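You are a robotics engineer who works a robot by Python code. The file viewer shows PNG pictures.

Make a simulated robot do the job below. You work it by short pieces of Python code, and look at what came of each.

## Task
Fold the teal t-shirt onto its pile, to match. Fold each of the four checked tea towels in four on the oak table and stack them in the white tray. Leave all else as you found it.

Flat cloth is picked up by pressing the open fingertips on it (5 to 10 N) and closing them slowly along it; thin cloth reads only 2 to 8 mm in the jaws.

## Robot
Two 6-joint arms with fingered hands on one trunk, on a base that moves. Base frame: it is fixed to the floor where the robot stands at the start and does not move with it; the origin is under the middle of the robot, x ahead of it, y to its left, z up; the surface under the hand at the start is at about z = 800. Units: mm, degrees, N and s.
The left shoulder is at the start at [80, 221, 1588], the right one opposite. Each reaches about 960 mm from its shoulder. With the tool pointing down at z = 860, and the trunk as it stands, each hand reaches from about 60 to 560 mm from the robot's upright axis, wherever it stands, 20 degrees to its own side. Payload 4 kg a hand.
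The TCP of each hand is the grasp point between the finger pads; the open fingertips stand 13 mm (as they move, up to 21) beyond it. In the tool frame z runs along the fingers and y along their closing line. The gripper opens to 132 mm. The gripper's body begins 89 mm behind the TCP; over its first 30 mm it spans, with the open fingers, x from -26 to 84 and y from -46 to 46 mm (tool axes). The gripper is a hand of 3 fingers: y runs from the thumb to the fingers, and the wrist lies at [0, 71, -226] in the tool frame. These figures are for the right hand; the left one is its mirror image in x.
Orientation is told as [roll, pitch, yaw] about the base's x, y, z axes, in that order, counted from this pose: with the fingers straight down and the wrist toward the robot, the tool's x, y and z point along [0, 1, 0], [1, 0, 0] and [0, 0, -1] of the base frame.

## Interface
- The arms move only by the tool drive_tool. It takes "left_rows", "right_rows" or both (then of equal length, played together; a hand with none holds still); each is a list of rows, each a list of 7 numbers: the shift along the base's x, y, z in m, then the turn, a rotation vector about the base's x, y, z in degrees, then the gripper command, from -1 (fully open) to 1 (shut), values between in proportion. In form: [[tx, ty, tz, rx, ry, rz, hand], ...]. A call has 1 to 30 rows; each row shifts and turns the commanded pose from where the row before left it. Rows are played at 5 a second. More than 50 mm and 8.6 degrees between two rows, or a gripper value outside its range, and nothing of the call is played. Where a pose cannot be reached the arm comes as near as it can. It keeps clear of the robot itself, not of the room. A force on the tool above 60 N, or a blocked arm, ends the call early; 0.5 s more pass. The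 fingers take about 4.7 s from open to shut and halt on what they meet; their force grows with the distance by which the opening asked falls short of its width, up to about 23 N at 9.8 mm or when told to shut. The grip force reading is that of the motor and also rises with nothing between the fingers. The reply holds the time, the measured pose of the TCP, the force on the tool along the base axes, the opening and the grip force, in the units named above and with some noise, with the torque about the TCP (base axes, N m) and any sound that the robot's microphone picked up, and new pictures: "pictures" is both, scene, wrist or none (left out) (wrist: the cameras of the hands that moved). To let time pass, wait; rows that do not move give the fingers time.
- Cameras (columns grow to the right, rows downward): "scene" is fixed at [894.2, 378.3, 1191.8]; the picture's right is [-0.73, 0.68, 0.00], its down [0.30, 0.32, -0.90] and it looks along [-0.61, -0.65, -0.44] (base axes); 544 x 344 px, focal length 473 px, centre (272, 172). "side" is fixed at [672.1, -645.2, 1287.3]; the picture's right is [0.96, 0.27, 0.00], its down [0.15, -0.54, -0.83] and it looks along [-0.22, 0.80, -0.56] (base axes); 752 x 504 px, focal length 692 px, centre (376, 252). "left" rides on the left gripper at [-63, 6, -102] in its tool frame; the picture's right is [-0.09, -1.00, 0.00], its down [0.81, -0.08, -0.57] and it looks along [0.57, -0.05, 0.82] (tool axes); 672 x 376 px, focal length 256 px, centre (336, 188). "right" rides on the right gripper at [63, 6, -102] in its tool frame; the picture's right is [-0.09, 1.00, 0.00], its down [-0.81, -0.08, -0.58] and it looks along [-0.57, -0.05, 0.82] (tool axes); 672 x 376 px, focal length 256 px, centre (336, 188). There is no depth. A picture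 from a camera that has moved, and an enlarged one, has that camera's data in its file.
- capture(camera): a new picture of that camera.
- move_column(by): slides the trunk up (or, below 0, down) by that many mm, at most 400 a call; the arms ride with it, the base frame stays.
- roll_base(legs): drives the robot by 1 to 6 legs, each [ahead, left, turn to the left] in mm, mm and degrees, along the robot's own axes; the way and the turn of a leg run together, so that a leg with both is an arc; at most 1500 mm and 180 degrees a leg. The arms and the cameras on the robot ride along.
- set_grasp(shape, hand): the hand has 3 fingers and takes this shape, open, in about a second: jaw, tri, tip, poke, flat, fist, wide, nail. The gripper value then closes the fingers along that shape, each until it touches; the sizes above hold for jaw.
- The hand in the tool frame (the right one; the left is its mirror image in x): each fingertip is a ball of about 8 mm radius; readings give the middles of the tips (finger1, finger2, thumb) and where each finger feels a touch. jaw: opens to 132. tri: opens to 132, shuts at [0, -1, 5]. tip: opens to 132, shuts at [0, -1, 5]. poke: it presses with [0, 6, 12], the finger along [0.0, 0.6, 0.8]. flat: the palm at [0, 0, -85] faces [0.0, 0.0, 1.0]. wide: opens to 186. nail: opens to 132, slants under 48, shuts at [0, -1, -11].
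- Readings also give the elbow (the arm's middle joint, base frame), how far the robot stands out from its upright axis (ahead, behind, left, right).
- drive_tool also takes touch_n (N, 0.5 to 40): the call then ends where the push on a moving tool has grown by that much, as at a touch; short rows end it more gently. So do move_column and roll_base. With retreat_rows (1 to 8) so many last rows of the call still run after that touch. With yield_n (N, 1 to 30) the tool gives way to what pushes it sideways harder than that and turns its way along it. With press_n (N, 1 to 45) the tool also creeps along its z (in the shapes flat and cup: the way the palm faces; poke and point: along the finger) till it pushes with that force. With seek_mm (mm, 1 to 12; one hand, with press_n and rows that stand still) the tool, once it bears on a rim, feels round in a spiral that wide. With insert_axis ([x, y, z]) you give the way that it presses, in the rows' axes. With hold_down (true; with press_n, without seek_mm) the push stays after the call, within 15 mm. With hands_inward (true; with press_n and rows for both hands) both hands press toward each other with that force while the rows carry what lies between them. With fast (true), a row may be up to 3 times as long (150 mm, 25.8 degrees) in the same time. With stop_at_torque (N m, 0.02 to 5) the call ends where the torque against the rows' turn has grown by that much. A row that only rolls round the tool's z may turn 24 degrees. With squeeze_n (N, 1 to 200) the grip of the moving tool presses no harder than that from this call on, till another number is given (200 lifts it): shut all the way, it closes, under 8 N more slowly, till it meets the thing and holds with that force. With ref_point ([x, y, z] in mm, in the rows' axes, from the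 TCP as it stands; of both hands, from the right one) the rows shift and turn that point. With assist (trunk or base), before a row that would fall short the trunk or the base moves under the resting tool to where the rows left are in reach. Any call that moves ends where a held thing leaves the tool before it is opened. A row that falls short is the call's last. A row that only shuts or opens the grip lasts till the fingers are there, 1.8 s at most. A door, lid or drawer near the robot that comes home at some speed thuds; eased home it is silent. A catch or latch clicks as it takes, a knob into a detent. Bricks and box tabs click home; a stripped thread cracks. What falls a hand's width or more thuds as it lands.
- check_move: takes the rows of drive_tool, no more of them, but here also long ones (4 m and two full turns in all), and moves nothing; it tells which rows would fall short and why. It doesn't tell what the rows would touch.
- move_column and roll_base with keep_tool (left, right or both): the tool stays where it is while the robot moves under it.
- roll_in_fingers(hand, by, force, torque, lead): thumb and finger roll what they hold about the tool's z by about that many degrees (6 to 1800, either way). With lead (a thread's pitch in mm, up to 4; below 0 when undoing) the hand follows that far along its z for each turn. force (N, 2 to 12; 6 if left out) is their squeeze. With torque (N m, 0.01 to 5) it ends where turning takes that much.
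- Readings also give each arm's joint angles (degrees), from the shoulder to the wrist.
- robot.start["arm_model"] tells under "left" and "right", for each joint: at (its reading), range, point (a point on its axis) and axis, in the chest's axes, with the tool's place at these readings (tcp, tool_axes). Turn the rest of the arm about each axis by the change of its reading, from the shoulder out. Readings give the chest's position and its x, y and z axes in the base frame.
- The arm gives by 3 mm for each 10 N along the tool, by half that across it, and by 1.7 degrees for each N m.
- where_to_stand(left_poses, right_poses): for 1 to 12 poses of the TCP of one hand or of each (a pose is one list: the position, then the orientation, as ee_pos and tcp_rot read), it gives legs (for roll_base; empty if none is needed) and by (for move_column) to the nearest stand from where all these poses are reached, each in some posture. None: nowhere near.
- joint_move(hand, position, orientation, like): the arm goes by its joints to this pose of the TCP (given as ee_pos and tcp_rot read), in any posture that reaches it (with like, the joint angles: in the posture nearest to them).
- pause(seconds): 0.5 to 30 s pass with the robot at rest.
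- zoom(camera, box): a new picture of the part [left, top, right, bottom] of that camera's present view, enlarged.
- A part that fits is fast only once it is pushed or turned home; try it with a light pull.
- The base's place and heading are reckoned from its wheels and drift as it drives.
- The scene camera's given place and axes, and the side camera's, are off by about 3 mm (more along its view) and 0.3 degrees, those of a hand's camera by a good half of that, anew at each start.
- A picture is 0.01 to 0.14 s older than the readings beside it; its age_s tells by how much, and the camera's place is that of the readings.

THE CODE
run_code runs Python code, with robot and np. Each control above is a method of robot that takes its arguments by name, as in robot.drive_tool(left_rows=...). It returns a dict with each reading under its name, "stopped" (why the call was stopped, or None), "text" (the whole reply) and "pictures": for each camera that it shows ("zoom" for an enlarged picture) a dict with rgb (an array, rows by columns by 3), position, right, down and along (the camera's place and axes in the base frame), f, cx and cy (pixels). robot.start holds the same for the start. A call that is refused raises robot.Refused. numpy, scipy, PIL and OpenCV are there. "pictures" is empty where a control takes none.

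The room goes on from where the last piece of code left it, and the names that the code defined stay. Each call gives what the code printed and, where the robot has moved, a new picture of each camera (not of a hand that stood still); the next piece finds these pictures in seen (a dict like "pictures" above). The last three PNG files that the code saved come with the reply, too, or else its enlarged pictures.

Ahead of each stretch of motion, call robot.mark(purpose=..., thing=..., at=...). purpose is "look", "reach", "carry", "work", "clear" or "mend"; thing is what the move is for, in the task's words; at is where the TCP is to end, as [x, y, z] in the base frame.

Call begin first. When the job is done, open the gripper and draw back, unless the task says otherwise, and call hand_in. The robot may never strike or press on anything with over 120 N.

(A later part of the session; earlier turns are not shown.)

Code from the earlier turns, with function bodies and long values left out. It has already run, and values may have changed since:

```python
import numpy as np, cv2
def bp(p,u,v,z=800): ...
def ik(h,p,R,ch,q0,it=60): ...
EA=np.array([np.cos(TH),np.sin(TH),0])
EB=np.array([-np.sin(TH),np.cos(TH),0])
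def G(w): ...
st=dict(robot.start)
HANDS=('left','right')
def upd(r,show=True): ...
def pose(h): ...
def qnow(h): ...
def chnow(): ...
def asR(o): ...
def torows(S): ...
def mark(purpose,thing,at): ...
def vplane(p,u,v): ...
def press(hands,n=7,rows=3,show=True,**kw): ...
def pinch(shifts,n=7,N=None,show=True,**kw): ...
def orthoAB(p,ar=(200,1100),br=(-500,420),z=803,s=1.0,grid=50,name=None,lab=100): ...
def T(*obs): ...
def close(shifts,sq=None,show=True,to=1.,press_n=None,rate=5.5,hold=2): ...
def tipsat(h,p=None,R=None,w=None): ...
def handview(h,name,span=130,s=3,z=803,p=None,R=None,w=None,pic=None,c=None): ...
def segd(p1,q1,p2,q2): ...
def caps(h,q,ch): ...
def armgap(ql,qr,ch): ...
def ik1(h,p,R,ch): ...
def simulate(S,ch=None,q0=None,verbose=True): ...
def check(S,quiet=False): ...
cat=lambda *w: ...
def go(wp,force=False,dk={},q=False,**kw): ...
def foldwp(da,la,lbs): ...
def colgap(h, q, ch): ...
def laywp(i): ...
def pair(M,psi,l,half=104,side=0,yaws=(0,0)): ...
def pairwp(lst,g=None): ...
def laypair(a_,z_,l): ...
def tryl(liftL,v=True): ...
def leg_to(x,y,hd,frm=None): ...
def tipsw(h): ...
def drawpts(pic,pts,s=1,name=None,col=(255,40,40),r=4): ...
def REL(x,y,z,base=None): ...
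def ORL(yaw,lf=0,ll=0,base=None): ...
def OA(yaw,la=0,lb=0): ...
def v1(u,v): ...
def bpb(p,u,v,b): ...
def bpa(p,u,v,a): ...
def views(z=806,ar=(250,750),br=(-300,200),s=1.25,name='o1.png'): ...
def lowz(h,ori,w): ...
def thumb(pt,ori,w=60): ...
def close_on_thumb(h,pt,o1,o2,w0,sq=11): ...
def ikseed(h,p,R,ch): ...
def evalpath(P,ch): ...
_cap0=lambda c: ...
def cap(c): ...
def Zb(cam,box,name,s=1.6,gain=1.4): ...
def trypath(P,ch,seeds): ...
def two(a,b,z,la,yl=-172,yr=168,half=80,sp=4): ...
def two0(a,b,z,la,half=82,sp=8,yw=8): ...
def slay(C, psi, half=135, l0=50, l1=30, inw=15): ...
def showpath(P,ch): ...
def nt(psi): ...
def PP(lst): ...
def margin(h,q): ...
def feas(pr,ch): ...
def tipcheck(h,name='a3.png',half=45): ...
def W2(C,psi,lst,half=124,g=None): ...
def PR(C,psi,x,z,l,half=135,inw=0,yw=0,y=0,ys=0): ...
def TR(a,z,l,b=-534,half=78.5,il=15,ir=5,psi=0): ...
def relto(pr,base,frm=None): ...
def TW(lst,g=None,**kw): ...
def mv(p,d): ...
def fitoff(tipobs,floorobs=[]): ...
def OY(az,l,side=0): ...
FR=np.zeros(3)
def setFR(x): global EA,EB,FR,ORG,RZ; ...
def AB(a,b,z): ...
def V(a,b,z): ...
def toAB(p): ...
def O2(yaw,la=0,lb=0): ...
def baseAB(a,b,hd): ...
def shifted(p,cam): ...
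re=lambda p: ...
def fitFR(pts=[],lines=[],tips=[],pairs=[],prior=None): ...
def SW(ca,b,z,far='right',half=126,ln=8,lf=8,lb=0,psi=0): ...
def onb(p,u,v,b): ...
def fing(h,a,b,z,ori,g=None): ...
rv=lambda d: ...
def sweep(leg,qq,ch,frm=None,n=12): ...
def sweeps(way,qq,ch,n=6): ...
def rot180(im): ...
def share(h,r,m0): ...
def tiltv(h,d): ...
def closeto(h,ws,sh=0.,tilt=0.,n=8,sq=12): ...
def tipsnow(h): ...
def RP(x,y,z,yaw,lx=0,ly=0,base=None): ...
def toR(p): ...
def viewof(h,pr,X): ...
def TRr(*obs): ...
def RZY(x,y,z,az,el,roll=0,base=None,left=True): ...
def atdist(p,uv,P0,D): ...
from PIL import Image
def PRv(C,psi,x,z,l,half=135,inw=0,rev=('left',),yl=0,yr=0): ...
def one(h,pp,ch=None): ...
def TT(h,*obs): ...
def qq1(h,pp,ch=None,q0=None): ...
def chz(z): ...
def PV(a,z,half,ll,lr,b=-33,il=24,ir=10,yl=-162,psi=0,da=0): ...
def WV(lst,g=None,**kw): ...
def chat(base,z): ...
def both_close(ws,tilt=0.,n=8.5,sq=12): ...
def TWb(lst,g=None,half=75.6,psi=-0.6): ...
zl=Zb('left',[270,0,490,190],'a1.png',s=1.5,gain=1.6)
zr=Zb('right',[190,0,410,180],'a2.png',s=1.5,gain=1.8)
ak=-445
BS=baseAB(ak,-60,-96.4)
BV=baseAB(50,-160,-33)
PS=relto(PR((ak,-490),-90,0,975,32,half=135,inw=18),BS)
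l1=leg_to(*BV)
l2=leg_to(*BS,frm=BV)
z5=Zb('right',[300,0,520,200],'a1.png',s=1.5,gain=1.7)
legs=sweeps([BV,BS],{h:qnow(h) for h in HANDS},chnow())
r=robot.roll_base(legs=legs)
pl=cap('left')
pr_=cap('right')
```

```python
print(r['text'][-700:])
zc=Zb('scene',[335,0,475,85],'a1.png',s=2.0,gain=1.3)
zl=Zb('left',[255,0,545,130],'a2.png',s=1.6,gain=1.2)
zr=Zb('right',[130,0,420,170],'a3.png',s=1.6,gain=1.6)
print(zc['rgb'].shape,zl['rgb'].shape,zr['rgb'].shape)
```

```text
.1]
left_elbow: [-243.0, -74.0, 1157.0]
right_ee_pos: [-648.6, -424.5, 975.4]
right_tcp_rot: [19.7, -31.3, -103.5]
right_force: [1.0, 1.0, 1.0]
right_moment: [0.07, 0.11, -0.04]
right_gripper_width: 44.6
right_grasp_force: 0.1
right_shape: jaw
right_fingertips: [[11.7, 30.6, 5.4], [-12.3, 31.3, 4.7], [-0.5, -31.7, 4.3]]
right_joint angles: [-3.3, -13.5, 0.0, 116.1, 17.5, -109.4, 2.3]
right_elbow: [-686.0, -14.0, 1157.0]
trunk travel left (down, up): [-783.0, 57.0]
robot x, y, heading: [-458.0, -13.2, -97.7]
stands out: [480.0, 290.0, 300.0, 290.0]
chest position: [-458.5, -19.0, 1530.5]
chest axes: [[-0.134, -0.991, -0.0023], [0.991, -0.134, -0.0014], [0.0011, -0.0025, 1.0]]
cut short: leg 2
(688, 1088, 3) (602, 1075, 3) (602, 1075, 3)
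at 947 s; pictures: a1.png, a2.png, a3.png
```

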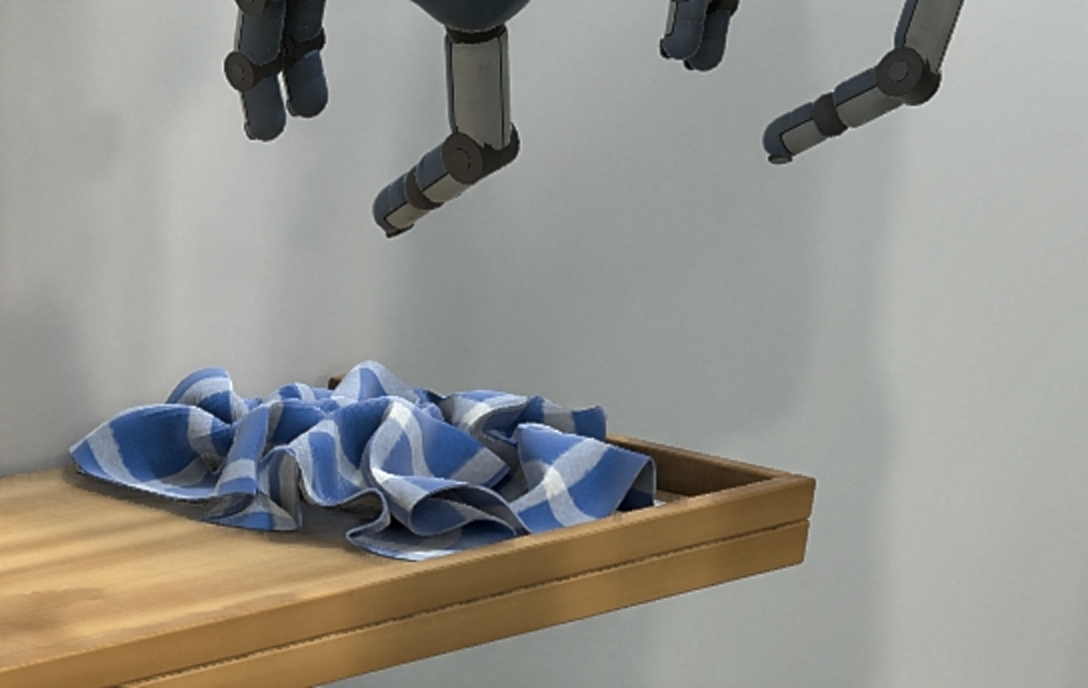

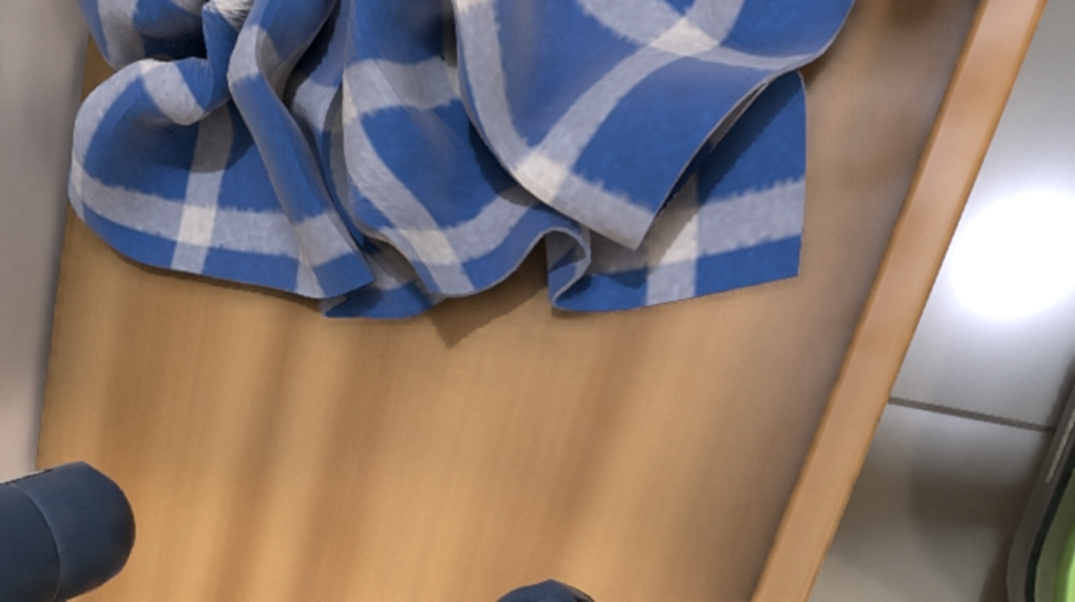

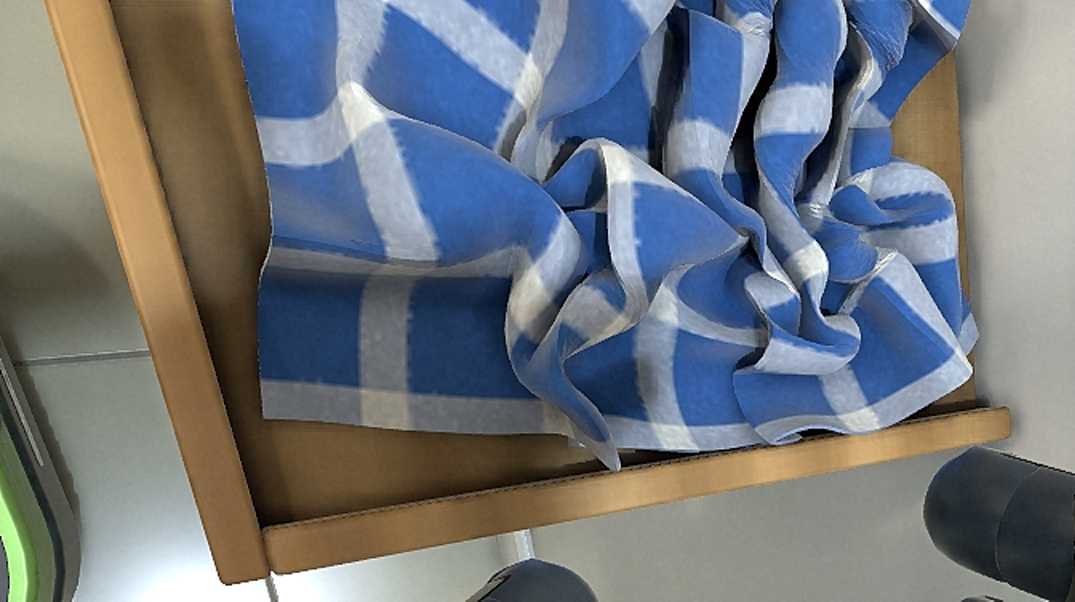

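```python
def tipsB(h):
    p,R=pose(h); return [p+R@np.array(t) for t in st[h+'_fingertips']]
tl,tr_=tipsB('left'),tipsB('right')
fitFR(lines=[(zl,(975,15),823,'b',-472),(zl,(762,580),823,'b',-472),(zr,(125,10),823,'b',-472),(zr,(262,520),823,'b',-472)],tips=[(zc,tl[2],(392,210)),(zc,tr_[2],(782,140))],pairs=[(zc,(815,478),zr,(224,584),823)])
b0=st['robot x, y, heading']; print('base',toAB([b0[0],b0[1],0]),b0[2]-FR[2])
zc=re(zc)
print('FL corner',toAB(bp(zl,797,277,804)),'FR corner',toAB(bp(zr,263,417,804)))
print('loop tip',T((zl,640,247),(zc,417,535)))
print('edge loop',T((zl,548,232),(zc,381,500)),T((zl,553,305),(zc,348,535)))
print('arch R',toAB(bp(zr,270,250,830)),toAB(bp(zc,655,460,835)))
Image.fromarray(np.hstack([orthoAB(zl,z=806,ar=(-600,-300),br=(-740,-440),s=2.2,lab=50),orthoAB(zr,z=806,ar=(-600,-300),br=(-740,-440),s=2.2,lab=50)])).save('o1.png')
z7=Zb('scene',[375,42,425,76],'a1.png',s=2.0,gain=1.3)
z8=Zb('left',[385,0,495,95],'a2.png',s=1.6,gain=1.3)
```

```text
FR [-7.7 -7.  -3.9] res [ 2.1  2.2 -4.3 -2.  -1.3  2.5  1.6  2.7  0.6 -2.9]
base [-442.   -86.3    0. ] -93.84211928297742
FL corner [-364.3 -487.3  804. ] FR corner [-519.3 -481.2  804. ]
loop tip (array([-366.2, -521.8,  812.2]), [(11.1, -5.9), (-6.4, -1.1)])
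edge loop (array([-364.9, -542.1,  823.5]), [(11.9, -6.3), (-6.9, -1.7)]) (array([-348.8, -541.4,  810.7]), [(3.4, -1.7), (-1.9, -0.7)])
arch R [-484.5 -491.2  830. ] [-474.8 -485.1  835. ]
at 947 s; pictures: o1.png, a1.png, a2.png
```

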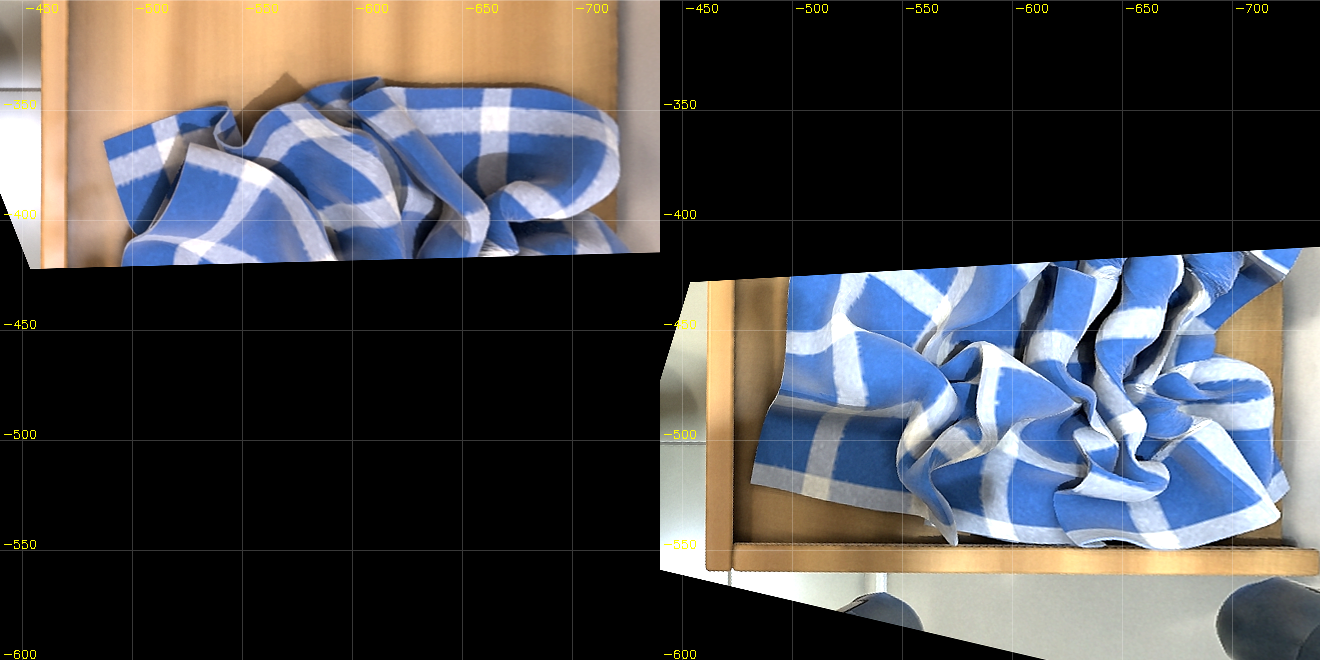

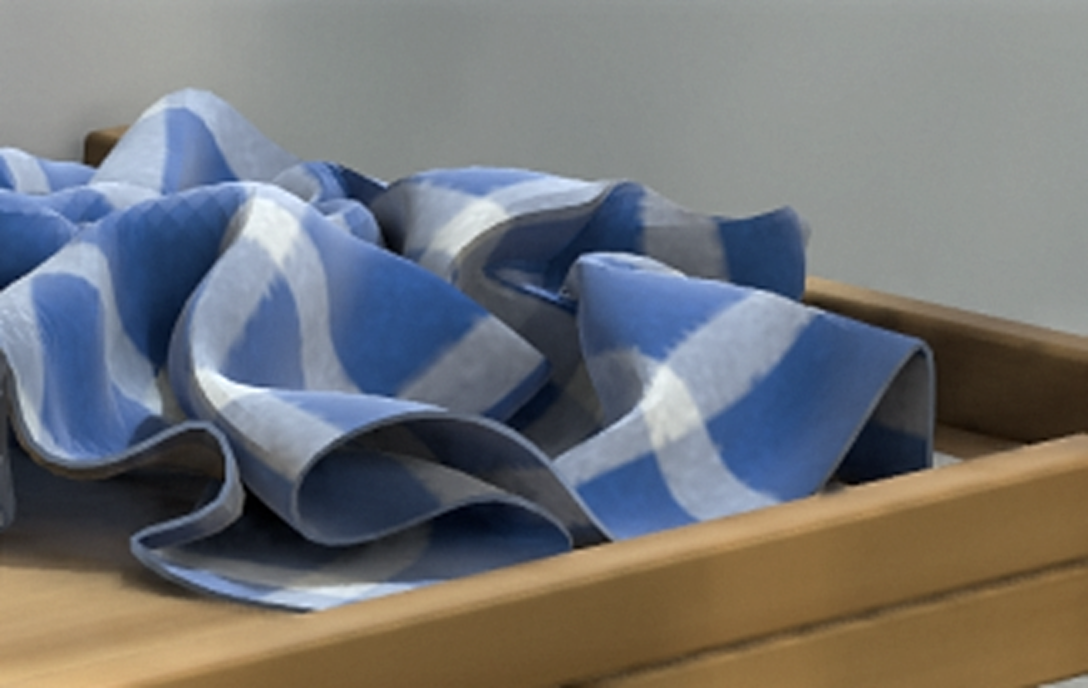

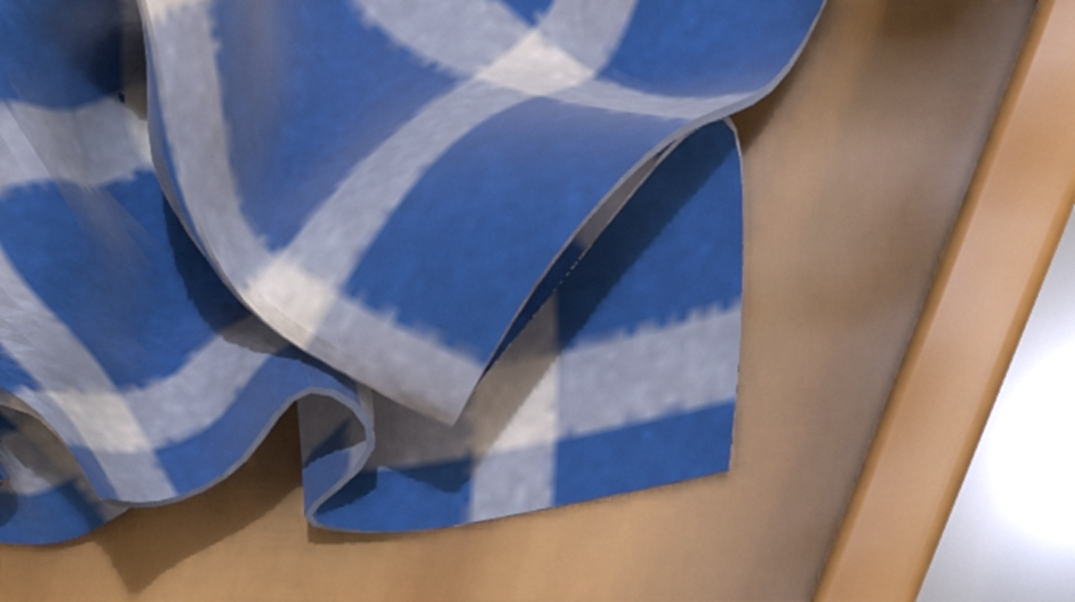

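```python
print('arch front',T((z7,925,345),(zr,268,252)))
print('arch stripe',T((z7,790,312),(zr,395,265)), T((z7,600,260),(zr,520,255)))
print('valley stripe cross',T((z7,665,400),(zr,360,120)))
def both(pl_,pr__,cz):
    c=chnow(); ch=(np.array([c[0][0],c[0][1],cz]),c[1]); o={}
    for h,pp in (('left',pl_),('right',pr__)):
        best=None
        for q0 in ([0,0,80,0,-90,0],[0,0,80,-60,-90,-20],[0,0,80,60,-90,20],[0,0,80,-80,-90,10],[0,0,80,80,-90,-10],[0,0,100,0,-60,80],[0,0,100,0,-60,-80]):
            q,e=ik(h,pp[0],asR(pp[1]),ch,q0,40)
            if e<1 and abs(q[3])<120 and q[4]<-5 and (best is None or margin(h,q)>margin(h,best)): best=q
        o[h]=best
    if any(v is None for v in o.values()): return {h:(None if v is None else v.round().astype(int).tolist()) for h,v in o.items()}
    return {h:v.round().astype(int).tolist() for h,v in o.items()},'gap',round(armgap(o['left'],o['right'],ch)),'col',round(min(colgap(h,o[h],ch) for h in HANDS)),'marg',[round(margin(h,o[h])) for h in HANDS]
for x in (390,440,490):
    for az in (0,-20,-40):
        print(x,az,'ph1',both(RZY(x,20,900,az,-15,left=True),RP(x,20,1125,-90,45,10),1587))
for x in (390,440,490):
    for az in (0,20,40):
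        print(x,az,'ph2',both(RZY(x,-20,1190,-15,-20,roll=120,left=True),RZY(x,-20,915,az,-15,left=False),1587))
```

```text
arch front (array([-484.4, -491.8,  832.6]), [(11.0, 2.1), (5.6, -5.0)])
arch stripe (array([-487.8, -520. ,  831.8]), [(19.0, 5.5), (9.6, -8.8)]) (array([-485.4, -554. ,  833.1]), [(37.3, 15.6), (19.4, -17.5)])
valley stripe cross (array([-454.8, -519.9,  822.3]), [(8.3, 2.6), (4.2, -3.8)])
390 0 ph1 {'left': None, 'right': [-41, -27, 129, 22, -40, 105]}
390 -20 ph1 {'left': None, 'right': [-41, -27, 129, 22, -40, 105]}
390 -40 ph1 ({'left': [-2, -13, 61, 88, -74, -30], 'right': [-41, -27, 129, 22, -40, 105]}, 'gap', 122, 'col', 79, 'marg', [41, 18])
440 0 ph1 {'left': None, 'right': [-34, -21, 125, 30, -46, 97]}
440 -20 ph1 ({'left': [-19, -13, 61, 116, -47, -37], 'right': [-34, -21, 125, 30, -46, 97]}, 'gap', 121, 'col', 91, 'marg', [48, 22])
440 -40 ph1 ({'left': [-2, -6, 55, 88, -74, -29], 'right': [-34, -21, 125, 30, -46, 97]}, 'gap', 122, 'col', 105, 'marg', [41, 22])
490 0 ph1 {'left': None, 'right': [-28, -14, 119, 34, -50, 92]}
490 -20 ph1 ({'left': [-15, -6, 55, 112, -50, -34], 'right': [-28, -14, 119, 34, -50, 92]}, 'gap', 121, 'col', 96, 'marg', [52, 28])
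490 -40 ph1 ({'left': [-1, 3, 46, 88, -75, -31], 'right': [-28, -14, 119, 34, -50, 92]}, 'gap', 122, 'col', 96, 'marg', [40, 28])
390 0 ph2 {'left': [-63, -17, 132, -39, -103, 17], 'right': None}
390 20 ph2 {'left': [-63, -17, 132, -39, -103, 17], 'right': None}
390 40 ph2 ({'left': [-63, -17, 132, -39, -103, 17], 'right': [-2, -15, 66, 88, -74, -27]}, 'gap', 139, 'col', 71, 'marg', [12, 41])
440 0 ph2 {'left': [-54, -13, 128, -36, -98, 10], 'right': None}
440 20 ph2 ({'left': [-54, -13, 128, -36, -98, 10], 'right': [-19, -15, 66, 114, -46, -33]}, 'gap', 132, 'col', 86, 'marg', [17, 50])
440 40 ph2 ({'left': [-54, -13, 128, -36, -98, 10], 'right': [-2, -8, 60, 87, -75, -26]}, 'gap', 139, 'col', 101, 'marg', [17, 40])
490 0 ph2 {'left': [-46, -8, 123, -34, -95, 4], 'right': None}
490 20 ph2 ({'left': [-46, -8, 123, -34, -95, 4], 'right': [-15, -8, 61, 110, -49, -30]}, 'gap', 132, 'col', 103, 'marg', [20, 54])
490 40 ph2 ({'left': [-46, -8, 123, -34, -95, 4], 'right': [-1, 0, 52, 87, -75, -27]}, 'gap', 139, 'col', 111, 'marg', [20, 40])
at 947 s; pictures: none, as the robot has not moved
```

```python
print(toR(AB(-480,-511,820)))
oR=OY(180,0,8)   # thumb->fingers toward -a, leaning 8 deg toward the wall
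print(np.round(asR(oR)[:,2]@EA,2),np.round(asR(oR)[:,2]@EB,2))
mark('reach','blue tea towel, ridge by its corner',AB(-480,-511,820))
wp={'right':[(AB(-530,-500,930),OY(-140,10,12),G(36)),(AB(-480,-505,868),oR,G(32))],
    'left':[RP(420,200,965,40,42,-30)+(G(40),),RZY(385,265,945,-48,-22,left=True)+(G(36),)]}
r=go(wp,step=30,rstep=7)
handview('right','a1.png',span=110,s=3.2,z=831,p=AB(-480,-511,820),c=np.array([-480,-530,0]))
zc=Zb('scene',[345,15,455,85],'a2.png',s=1.8,gain=1.3)
```

```text
[422.6 -56.9 820. ]
-0.0 -0.14
right n 15 maxerr 0.2@15 qmin [ -17.  -13.   95.   18. -110.    2.] qmax [ -3.  -9. 116.  38. -68.  98.] dq 8 elbow z 1155
left n 15 maxerr 47.9@15 qmin [  -3.  -16.   86.   18. -115.  -19.] qmax [  46.  -11.  115.   56. -108.    2.] dq 4 elbow z 1155
  arm gap 157@0
NOT PLAYED
left hand would fall short: row 11, 12, 13, 14, 15 (row 11: joint 5 at its end (1 is at the shoulder); short by 9.0 mm and 3.0 degrees; the last pose is in reach with the trunk moved by -550.0 mm; with assist the robot looks for a place from which the rows are in reach)
at 947 s; pictures: scene, side, a1.png, a2.png
```

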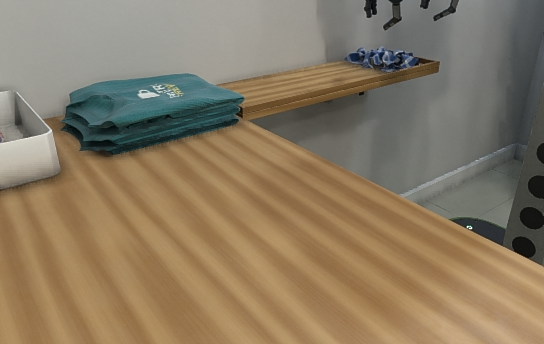

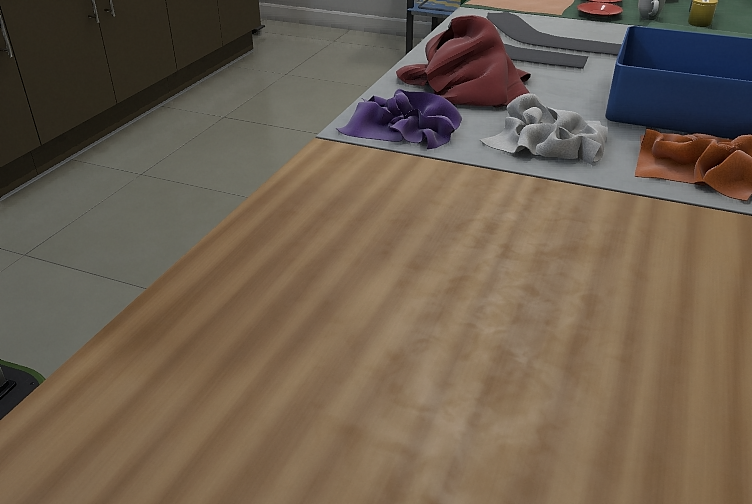

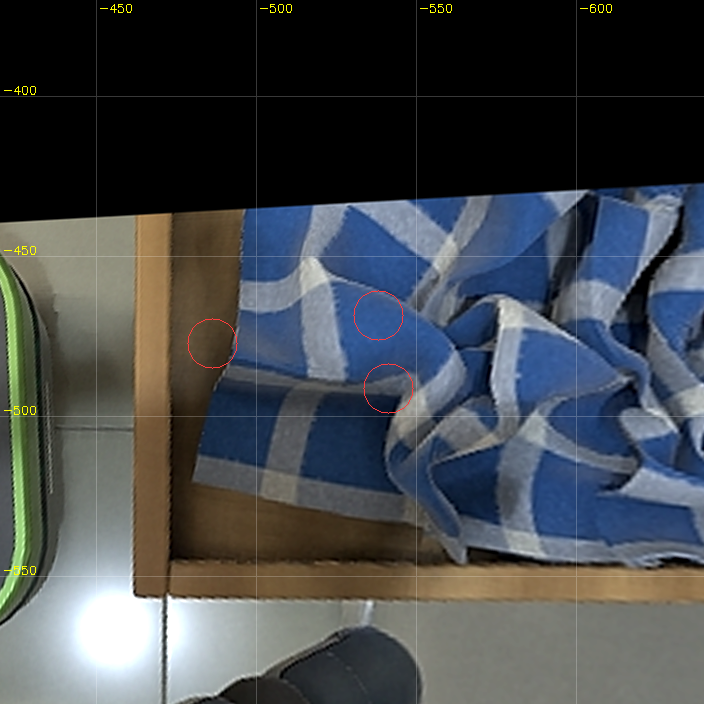

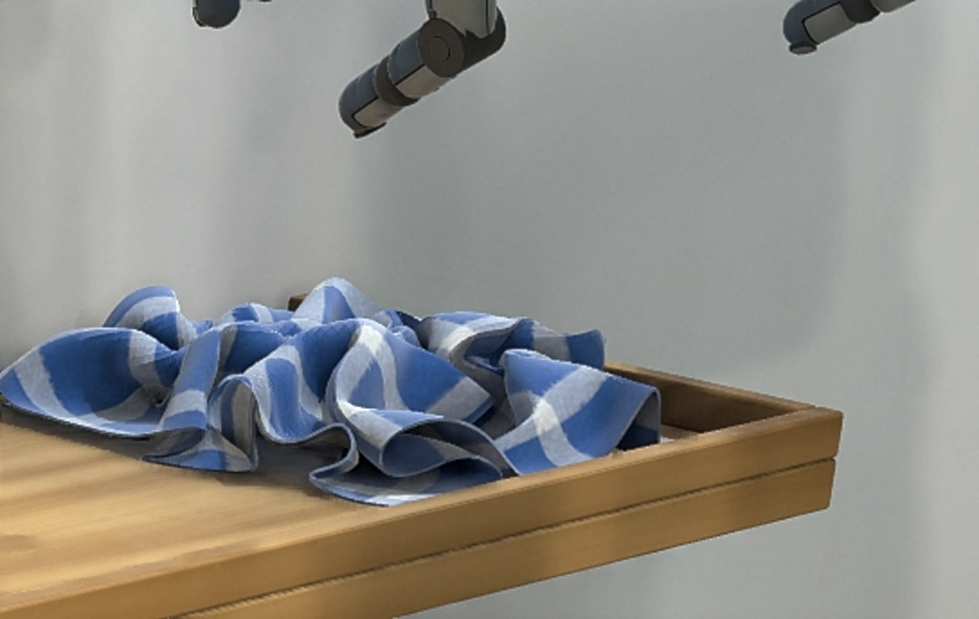

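```python
for x,y,z,az,el in [(370,170,940,-25,-25),(370,170,940,-35,-25),(430,130,900,-30,-15),(430,130,900,-40,-15),(430,100,900,-40,-15),(430,130,900,-20,-15)]:
    print(x,y,z,az,el,both(RZY(x,y,z,az,el,left=True),RP(430,y-10,1125,-90,45,25),1587))
wp={'right':[(AB(-530,-500,930),OY(-140,10,12),G(36)),(AB(-480,-505,868),oR,G(32))],
    'left':[RP(405,160,965,30,48,-25)+(G(40),),RZY(370,185,950,-25,-30,left=True)+(G(36),)]}
r=go(wp,step=30,rstep=7)
if r: handview('right','a1.png',span=110,s=3.2,z=831,p=AB(-480,-511,820),c=np.array([-480,-530,0])); zc=Zb('scene',[345,15,455,85],'a2.png',s=1.8,gain=1.3)
```

```text
370 170 940 -25 -25 ({'left': [37, -24, 86, 66, -93, -14], 'right': [-48, -11, 112, 34, -29, 101]}, 'gap', 96, 'col', -7, 'marg', [22, 35])
370 170 940 -35 -25 ({'left': [38, -19, 83, 61, -103, -17], 'right': [-48, -11, 112, 34, -29, 101]}, 'gap', 94, 'col', 25, 'marg', [12, 35])
430 130 900 -30 -15 ({'left': [22, -9, 59, 79, -85, -31], 'right': [-43, -15, 116, 43, -32, 92]}, 'gap', 128, 'col', 88, 'marg', [30, 31])
430 130 900 -40 -15 ({'left': [25, -4, 53, 71, -94, -33], 'right': [-43, -15, 116, 43, -32, 92]}, 'gap', 131, 'col', 111, 'marg', [21, 31])
430 100 900 -40 -15 ({'left': [18, -5, 55, 75, -89, -32], 'right': [-38, -19, 118, 49, -35, 85]}, 'gap', 131, 'col', 109, 'marg', [26, 29])
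430 130 900 -20 -15 ({'left': [17, -14, 63, 89, -73, -31], 'right': [-43, -15, 116, 43, -32, 92]}, 'gap', 125, 'col', 61, 'marg', [42, 31])
right n 15 maxerr 0.2@15 qmin [ -17.  -13.   95.   18. -110.    2.] qmax [ -3.  -9. 116.  38. -68.  98.] dq 8 elbow z 1155
left n 15 maxerr 0.1@1 qmin [  -3.  -28.  104.   18. -109.   -2.] qmax [ 38. -13. 116.  64. -94.   2.] dq 4 elbow z 1156
  arm gap 157@0
NOT PLAYED
left hand would fall short: row 9, 10, 11, 12, 13, 14, 15 (row 9: the arm would meet the robot's body; short by 6.0 mm and 5.0 degrees; the last pose is in reach with the trunk moved by 50.0 mm; with assist the robot looks for a place from which the rows are in reach)
at 947 s; pictures: scene, side
```

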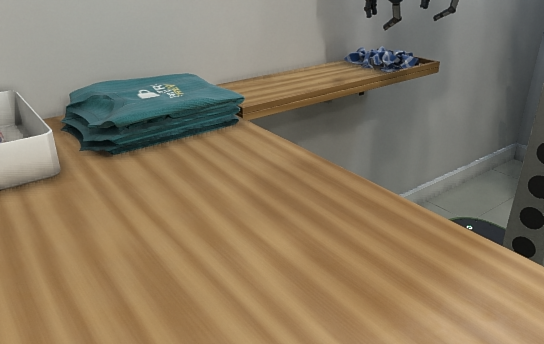

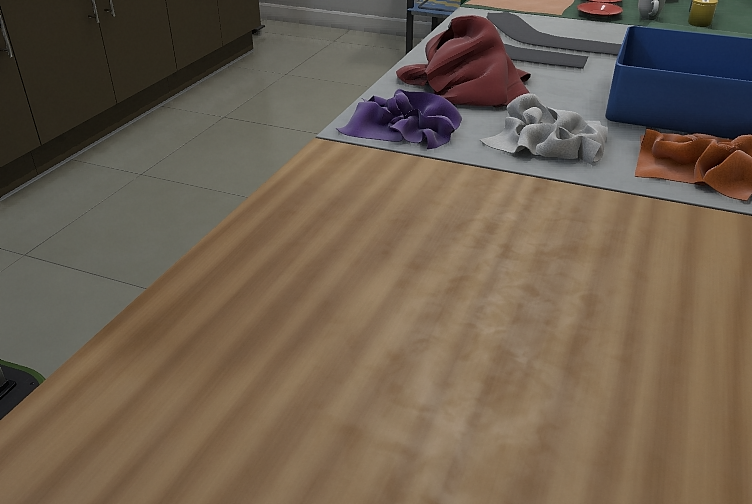

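```python
print(both(RZY(425,120,935,-30,-25,left=True),RP(508,-115,820,-90,12,0),1587))
print(both(RZY(425,120,935,-30,-25,left=True),RP(490,70,1125,-90,45,20),1587))
print(both(RZY(490,70,900,-30,-15,left=True),RP(490,70,1125,-90,45,20),1587))
print(both(RZY(490,70,900,-15,-15,left=True),RP(490,70,1125,-90,45,20),1587))
print(both(RZY(490,-130,1190,-30,-20,roll=120,left=True),RZY(430,-170,935,30,-20,left=False),1587))
print(both(RZY(490,-130,1190,-30,-20,roll=120,left=True),RZY(490,-130,915,30,-15,left=False),1587))
print(both(RZY(490,-130,1190,-30,-20,roll=90,left=True),RZY(490,-130,915,45,-15,left=False),1587))
```

```text
({'left': [17, -18, 81, 73, -82, -9], 'right': [-5, 8, 57, 47, -59, 68]}, 'gap', 175, 'col', 42, 'marg', [33, 55])
({'left': [17, -18, 81, 73, -82, -9], 'right': [-31, -12, 114, 46, -43, 86]}, 'gap', 113, 'col', 42, 'marg', [33, 33])
({'left': [4, -3, 52, 91, -71, -30], 'right': [-31, -12, 114, 46, -43, 86]}, 'gap', 124, 'col', 100, 'marg', [44, 33])
({'left': [-7, -8, 58, 110, -52, -34], 'right': [-31, -12, 114, 46, -43, 86]}, 'gap', 121, 'col', 100, 'marg', [54, 33])
({'left': [-52, 0, 115, -30, -90, -3], 'right': [30, -13, 73, 71, -93, -18]}, 'gap', 140, 'col', 64, 'marg', [25, 22])
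({'left': [-52, 0, 115, -30, -90, -3], 'right': [17, -3, 56, 82, -82, -27]}, 'gap', 134, 'col', 117, 'marg', [25, 33])
({'left': [-46, -1, 118, -8, -88, 15], 'right': [20, 7, 43, 71, -95, -32]}, 'gap', 136, 'col', 119, 'marg', [27, 20])
at 947 s; pictures: none, as the robot has not moved
```

```python
upd(robot.roll_base(legs=[[-85,60,0]]),False)
upd(robot.move_column(by=56),False)
oR=OY(180,0,12)
wp={'right':[(AB(-495,-465,950),OY(-140,10,14),G(36)),(AB(-480,-502,868),oR,G(32))],
    'left':[RP(430,140,990,30,48,-25)+(G(40),),RZY(420,150,950,-28,-28,left=True)+(G(36),)]}
r=go(wp,step=30,rstep=7)
if r: handview('right','a1.png',span=110,s=3.2,z=831,p=AB(-480,-511,820),c=np.array([-480,-530,0])); zc=Zb('scene',[345,15,455,85],'a2.png',s=1.8,gain=1.3)
```

```text
right n 15 maxerr 0.0@0 qmin [  -5.  -13.   73.   18. -109.    2.] qmax [ -3.   2. 115.  43. -64.  78.] dq 7 elbow z 1210
left n 15 maxerr 0.1@1 qmin [  -3.  -20.   87.   18. -110.   -3.] qmax [ 23. -13. 115.  69. -86.   2.] dq 4 elbow z 1213
  arm gap 157@1
t 954.3 stopped None base [-386.3, 61.2, -97.7] chest [-387.5, 59.1, 1586.3]
  left [-294.2, -375.4, 949.7] [-61.9, -0.2, -35.6] F [-1.0, 1.4, 2.6] w 36.2 gf 0.1 q [ 24. -20.  88.  68. -86.  -4.]
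  right [-569.9, -414.6, 868.5] [11.9, -0.2, 169.7] F [-0.2, 0.1, -0.2] w 32.8 gf 0.0 q [ -6.   1.  74.  42. -65.  79.]
    left joints allow a turn about the tool's z of [220.0, -120.0]
    right joints allow a turn about the tool's z of [60.0, -280.0]
at 954 s; pictures: scene, right, left, side, a1.png, a2.png
```

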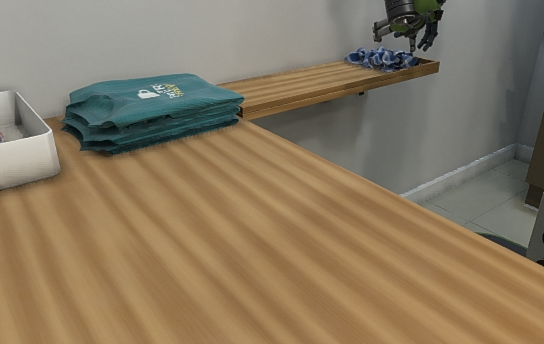

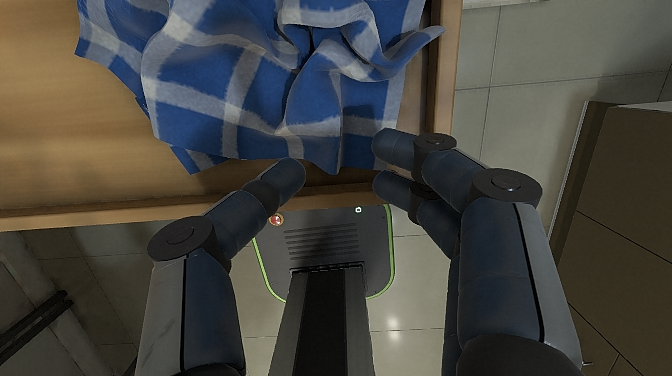

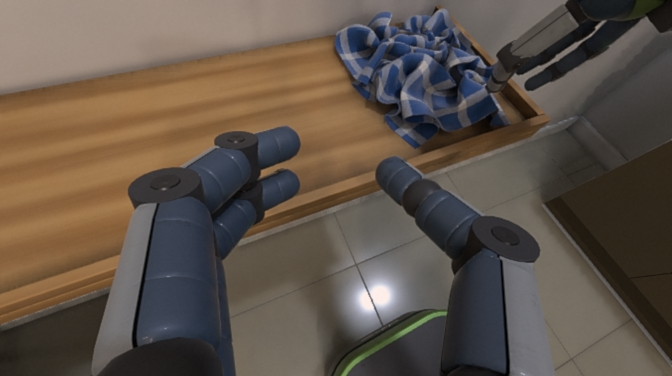

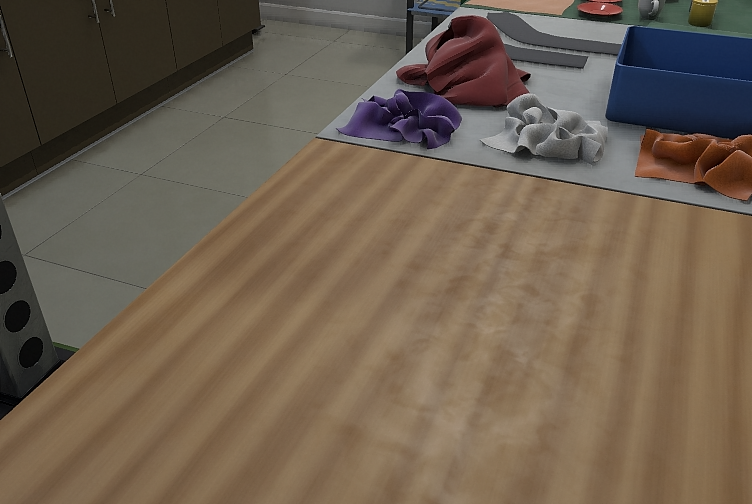

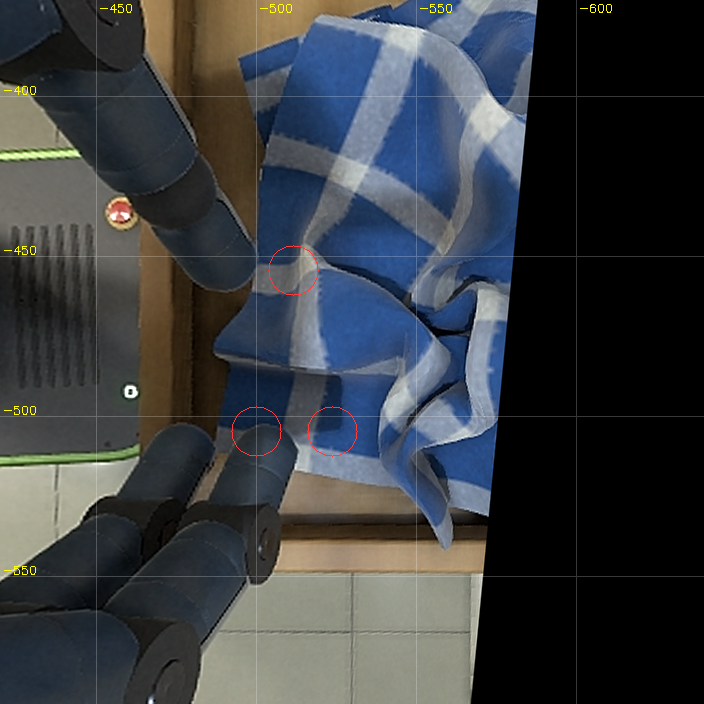

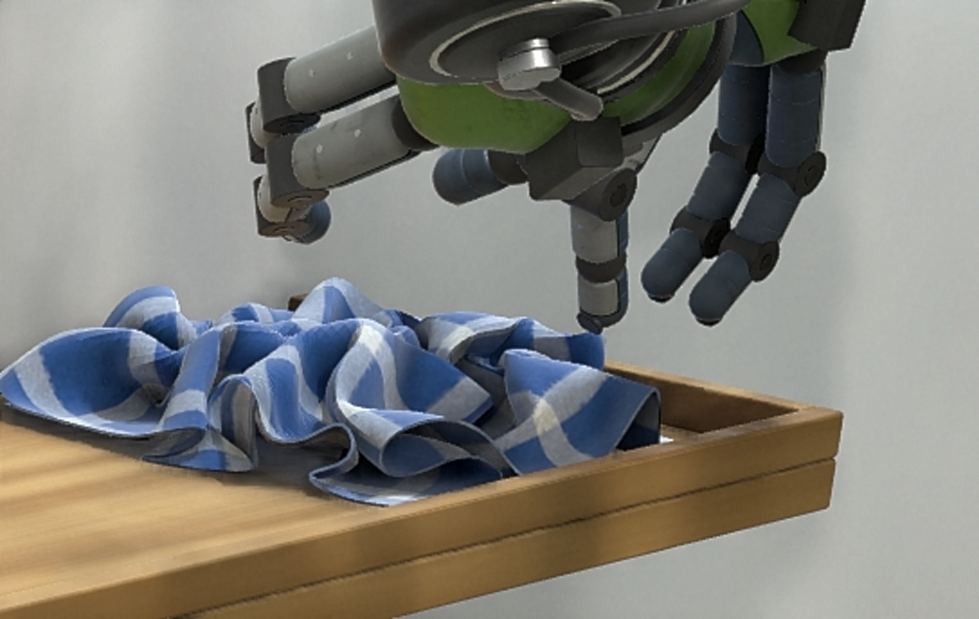

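```python
r=go({'right':[(AB(-481,-510,821),oR,G(30))]},step=14,q=True,dk=dict(pictures='none',show=False))
r=close({'right':[0,0,0]},sq=12)
zc=Zb('scene',[365,30,445,80],'a2.png',s=1.8,gain=1.3)
```

```text
t 959.1 stopped None base [-386.3, 61.2, -97.7] chest [-387.5, 58.8, 1586.3]
  left [-294.3, -375.7, 949.6] [-61.9, -0.2, -35.6] F [-0.6, 1.3, 2.5] w 36.2 gf 0.0 q [ 23. -20.  87.  68. -86.  -4.]
  right [-571.5, -423.5, 821.0] [12.1, 0.2, 169.7] F [-0.3, 0.3, -0.1] w 7.0 gf 11.8 q [ -5.   6.  59.  47. -58.  70.]
    left_mean force [-0.89, 1.32, 2.49]
    right_mean force [-0.26, 0.18, 0.05]
    right joints allow a turn about the tool's z of [50.0, -270.0]
  tips right [[12.3, 8.3, 3.3], [-12.8, 7.5, 2.8], [0.1, -6.1, 1.0]]
at 959 s; pictures: scene, right, side, a2.png
```

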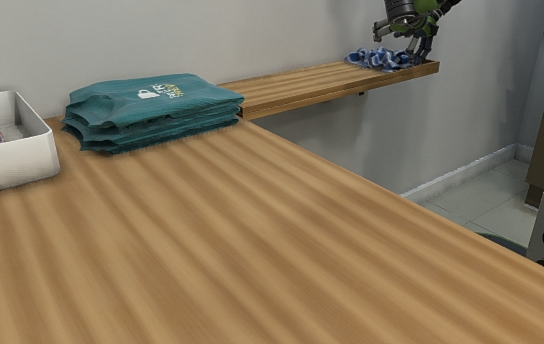

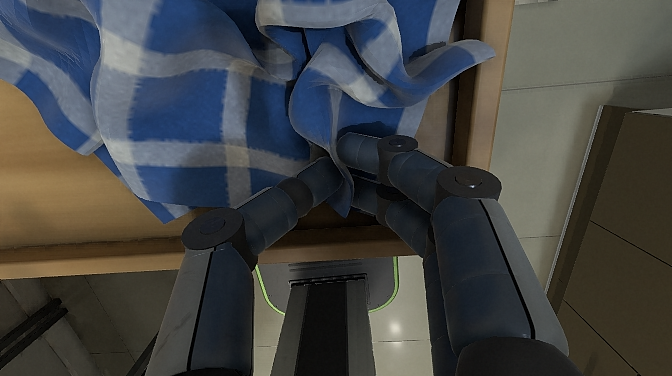

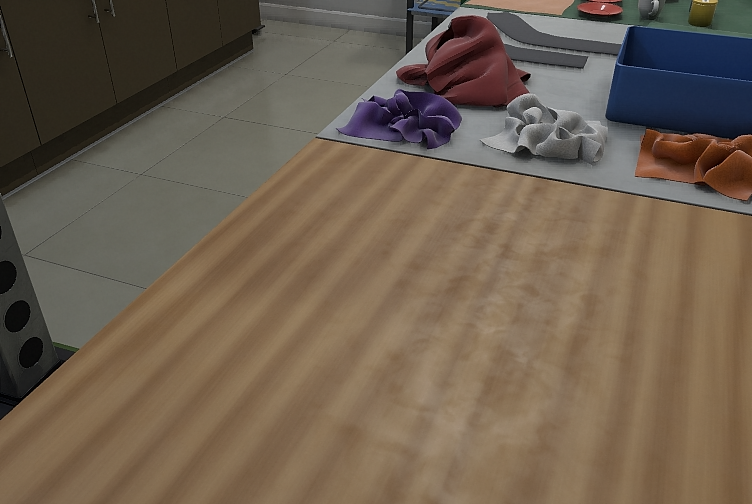

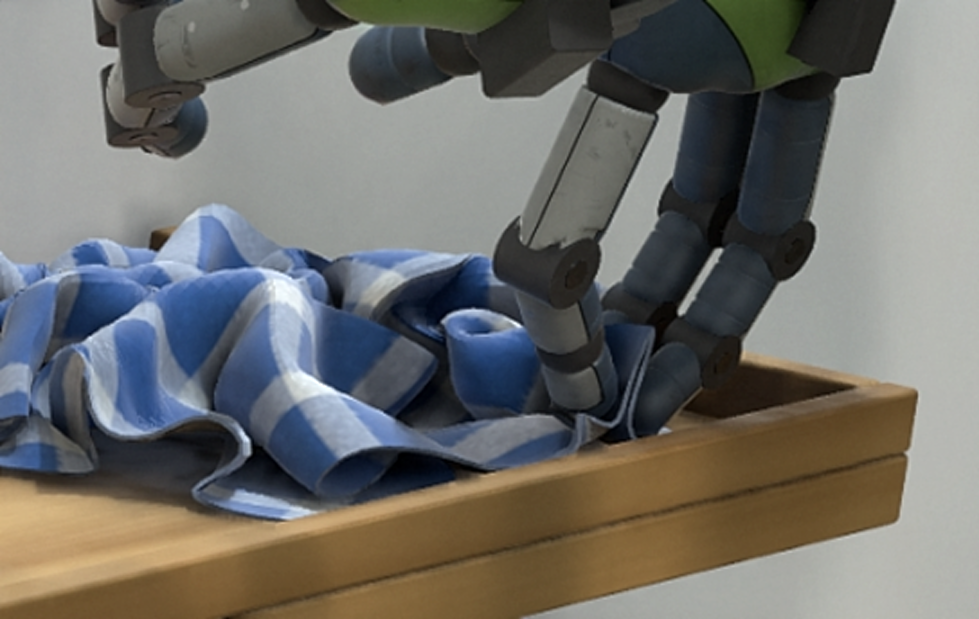

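```python
for z in (1075,1125):
    for y in (-20,70):
        for lx,ly in ((0,0),(0,20),(15,0),(15,20),(-15,20),(-15,35)):
            print(z,y,lx,ly,qq1('right',RP(490,y,z,-90,lx,ly)))
```

```text
1075 -20 0 0 ([-18, 9, 100, 38, -94, 116], 0.1, 20)
1075 -20 0 20 ([-8, 6, 98, 59, -90, 106], 0.0, 24)
1075 -20 15 0 ([-20, 1, 109, 33, -82, 109], 0.0, 32)
1075 -20 15 20 ([-9, -3, 106, 57, -80, 95], 0.1, 35)
1075 -20 -15 20 ([-7, 14, 87, 62, -98, 114], 0.1, 16)
1075 -20 -15 35 ([-2, 12, 81, 77, -97, 107], 0.0, 18)
1075 70 0 0 ([-28, 14, 93, 35, -87, 123], 0.0, 28)
1075 70 0 20 ([-20, 9, 94, 56, -80, 112], 0.0, 34)
1075 70 15 0 ([-32, 6, 102, 27, -76, 118], 0.0, 39)
1075 70 15 20 ([-23, 1, 102, 52, -69, 103], 0.1, 44)
1075 70 -15 20 ([-18, 17, 82, 61, -88, 118], 0.1, 26)
1075 70 -15 35 ([-13, 14, 79, 76, -86, 109], 0.0, 28)
1125 -20 0 0 ([-18, 11, 106, 39, -100, 121], 0.0, 14)
1125 -20 0 20 ([-8, 7, 105, 59, -94, 113], 0.0, 20)
1125 -20 15 0 ([-20, 3, 115, 32, -89, 113], 0.0, 25)
1125 -20 15 20 ([-9, -1, 113, 56, -84, 102], 0.0, 30)
1125 -20 -15 20 ([-7, 15, 94, 64, -102, 121], 0.0, 13)
1125 -20 -15 35 ([-2, 13, 89, 78, -99, 115], 0.0, 16)
1125 70 0 0 ([-28, 16, 99, 35, -93, 127], 0.0, 21)
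1125 70 0 20 ([-20, 10, 101, 55, -85, 118], 0.0, 30)
1125 70 15 0 ([-32, 9, 108, 26, -83, 121], 0.0, 31)
1125 70 15 20 ([-23, 3, 109, 50, -74, 110], 0.0, 37)
1125 70 -15 20 ([-18, 18, 89, 61, -92, 125], 0.0, 22)
1125 70 -15 35 ([-13, 14, 87, 76, -88, 117], 0.0, 26)
at 959 s; pictures: none, as the robot has not moved
```

```python
mark('work','blue tea towel, lift till a corner hangs free',AB(-330,-480,1125))
r=go({'right':[(AB(-470,-505,900),OY(180,-2,8),None),(AB(-425,-492,1040),OY(180,-8,2),None),(AB(-385,-484,1100),OY(180,-10,0),None),(AB(-335,-480,1122),OY(178,-10,0),None)]},step=22,rstep=5)
zc=Zb('scene',[300,0,450,95],'a2.png',s=1.8,gain=1.3)
pl=cap('left'); Image.fromarray(pl['rgb']).resize((1008,564)).save('a1.png')
```

```text
right n 18 maxerr 0.2@18 qmin [-20.   2.  58.  43. -93.  70.] qmax [ -5.   8. 107.  48. -58. 124.] dq 6 elbow z 1213
  arm gap 154@18
t 963.9 stopped None base [-386.3, 61.2, -97.7] chest [-387.1, 58.6, 1586.3]
  left [-294.0, -375.7, 949.5] [-61.9, -0.2, -35.6] F [-1.2, 1.4, 2.3] w 36.2 gf 0.0 q [ 24. -20.  87.  68. -86.  -4.]
  right [-423.0, -419.9, 1121.2] [0.0, 10.2, 168.1] F [-0.6, -0.2, -0.5] w 6.8 gf 11.8 q [-20.   8. 107.  45. -89. 124.]
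    right joints allow a turn about the tool's z of [40.0, -40.0]
at 964 s; pictures: scene, right, side, a2.png, a1.png
```

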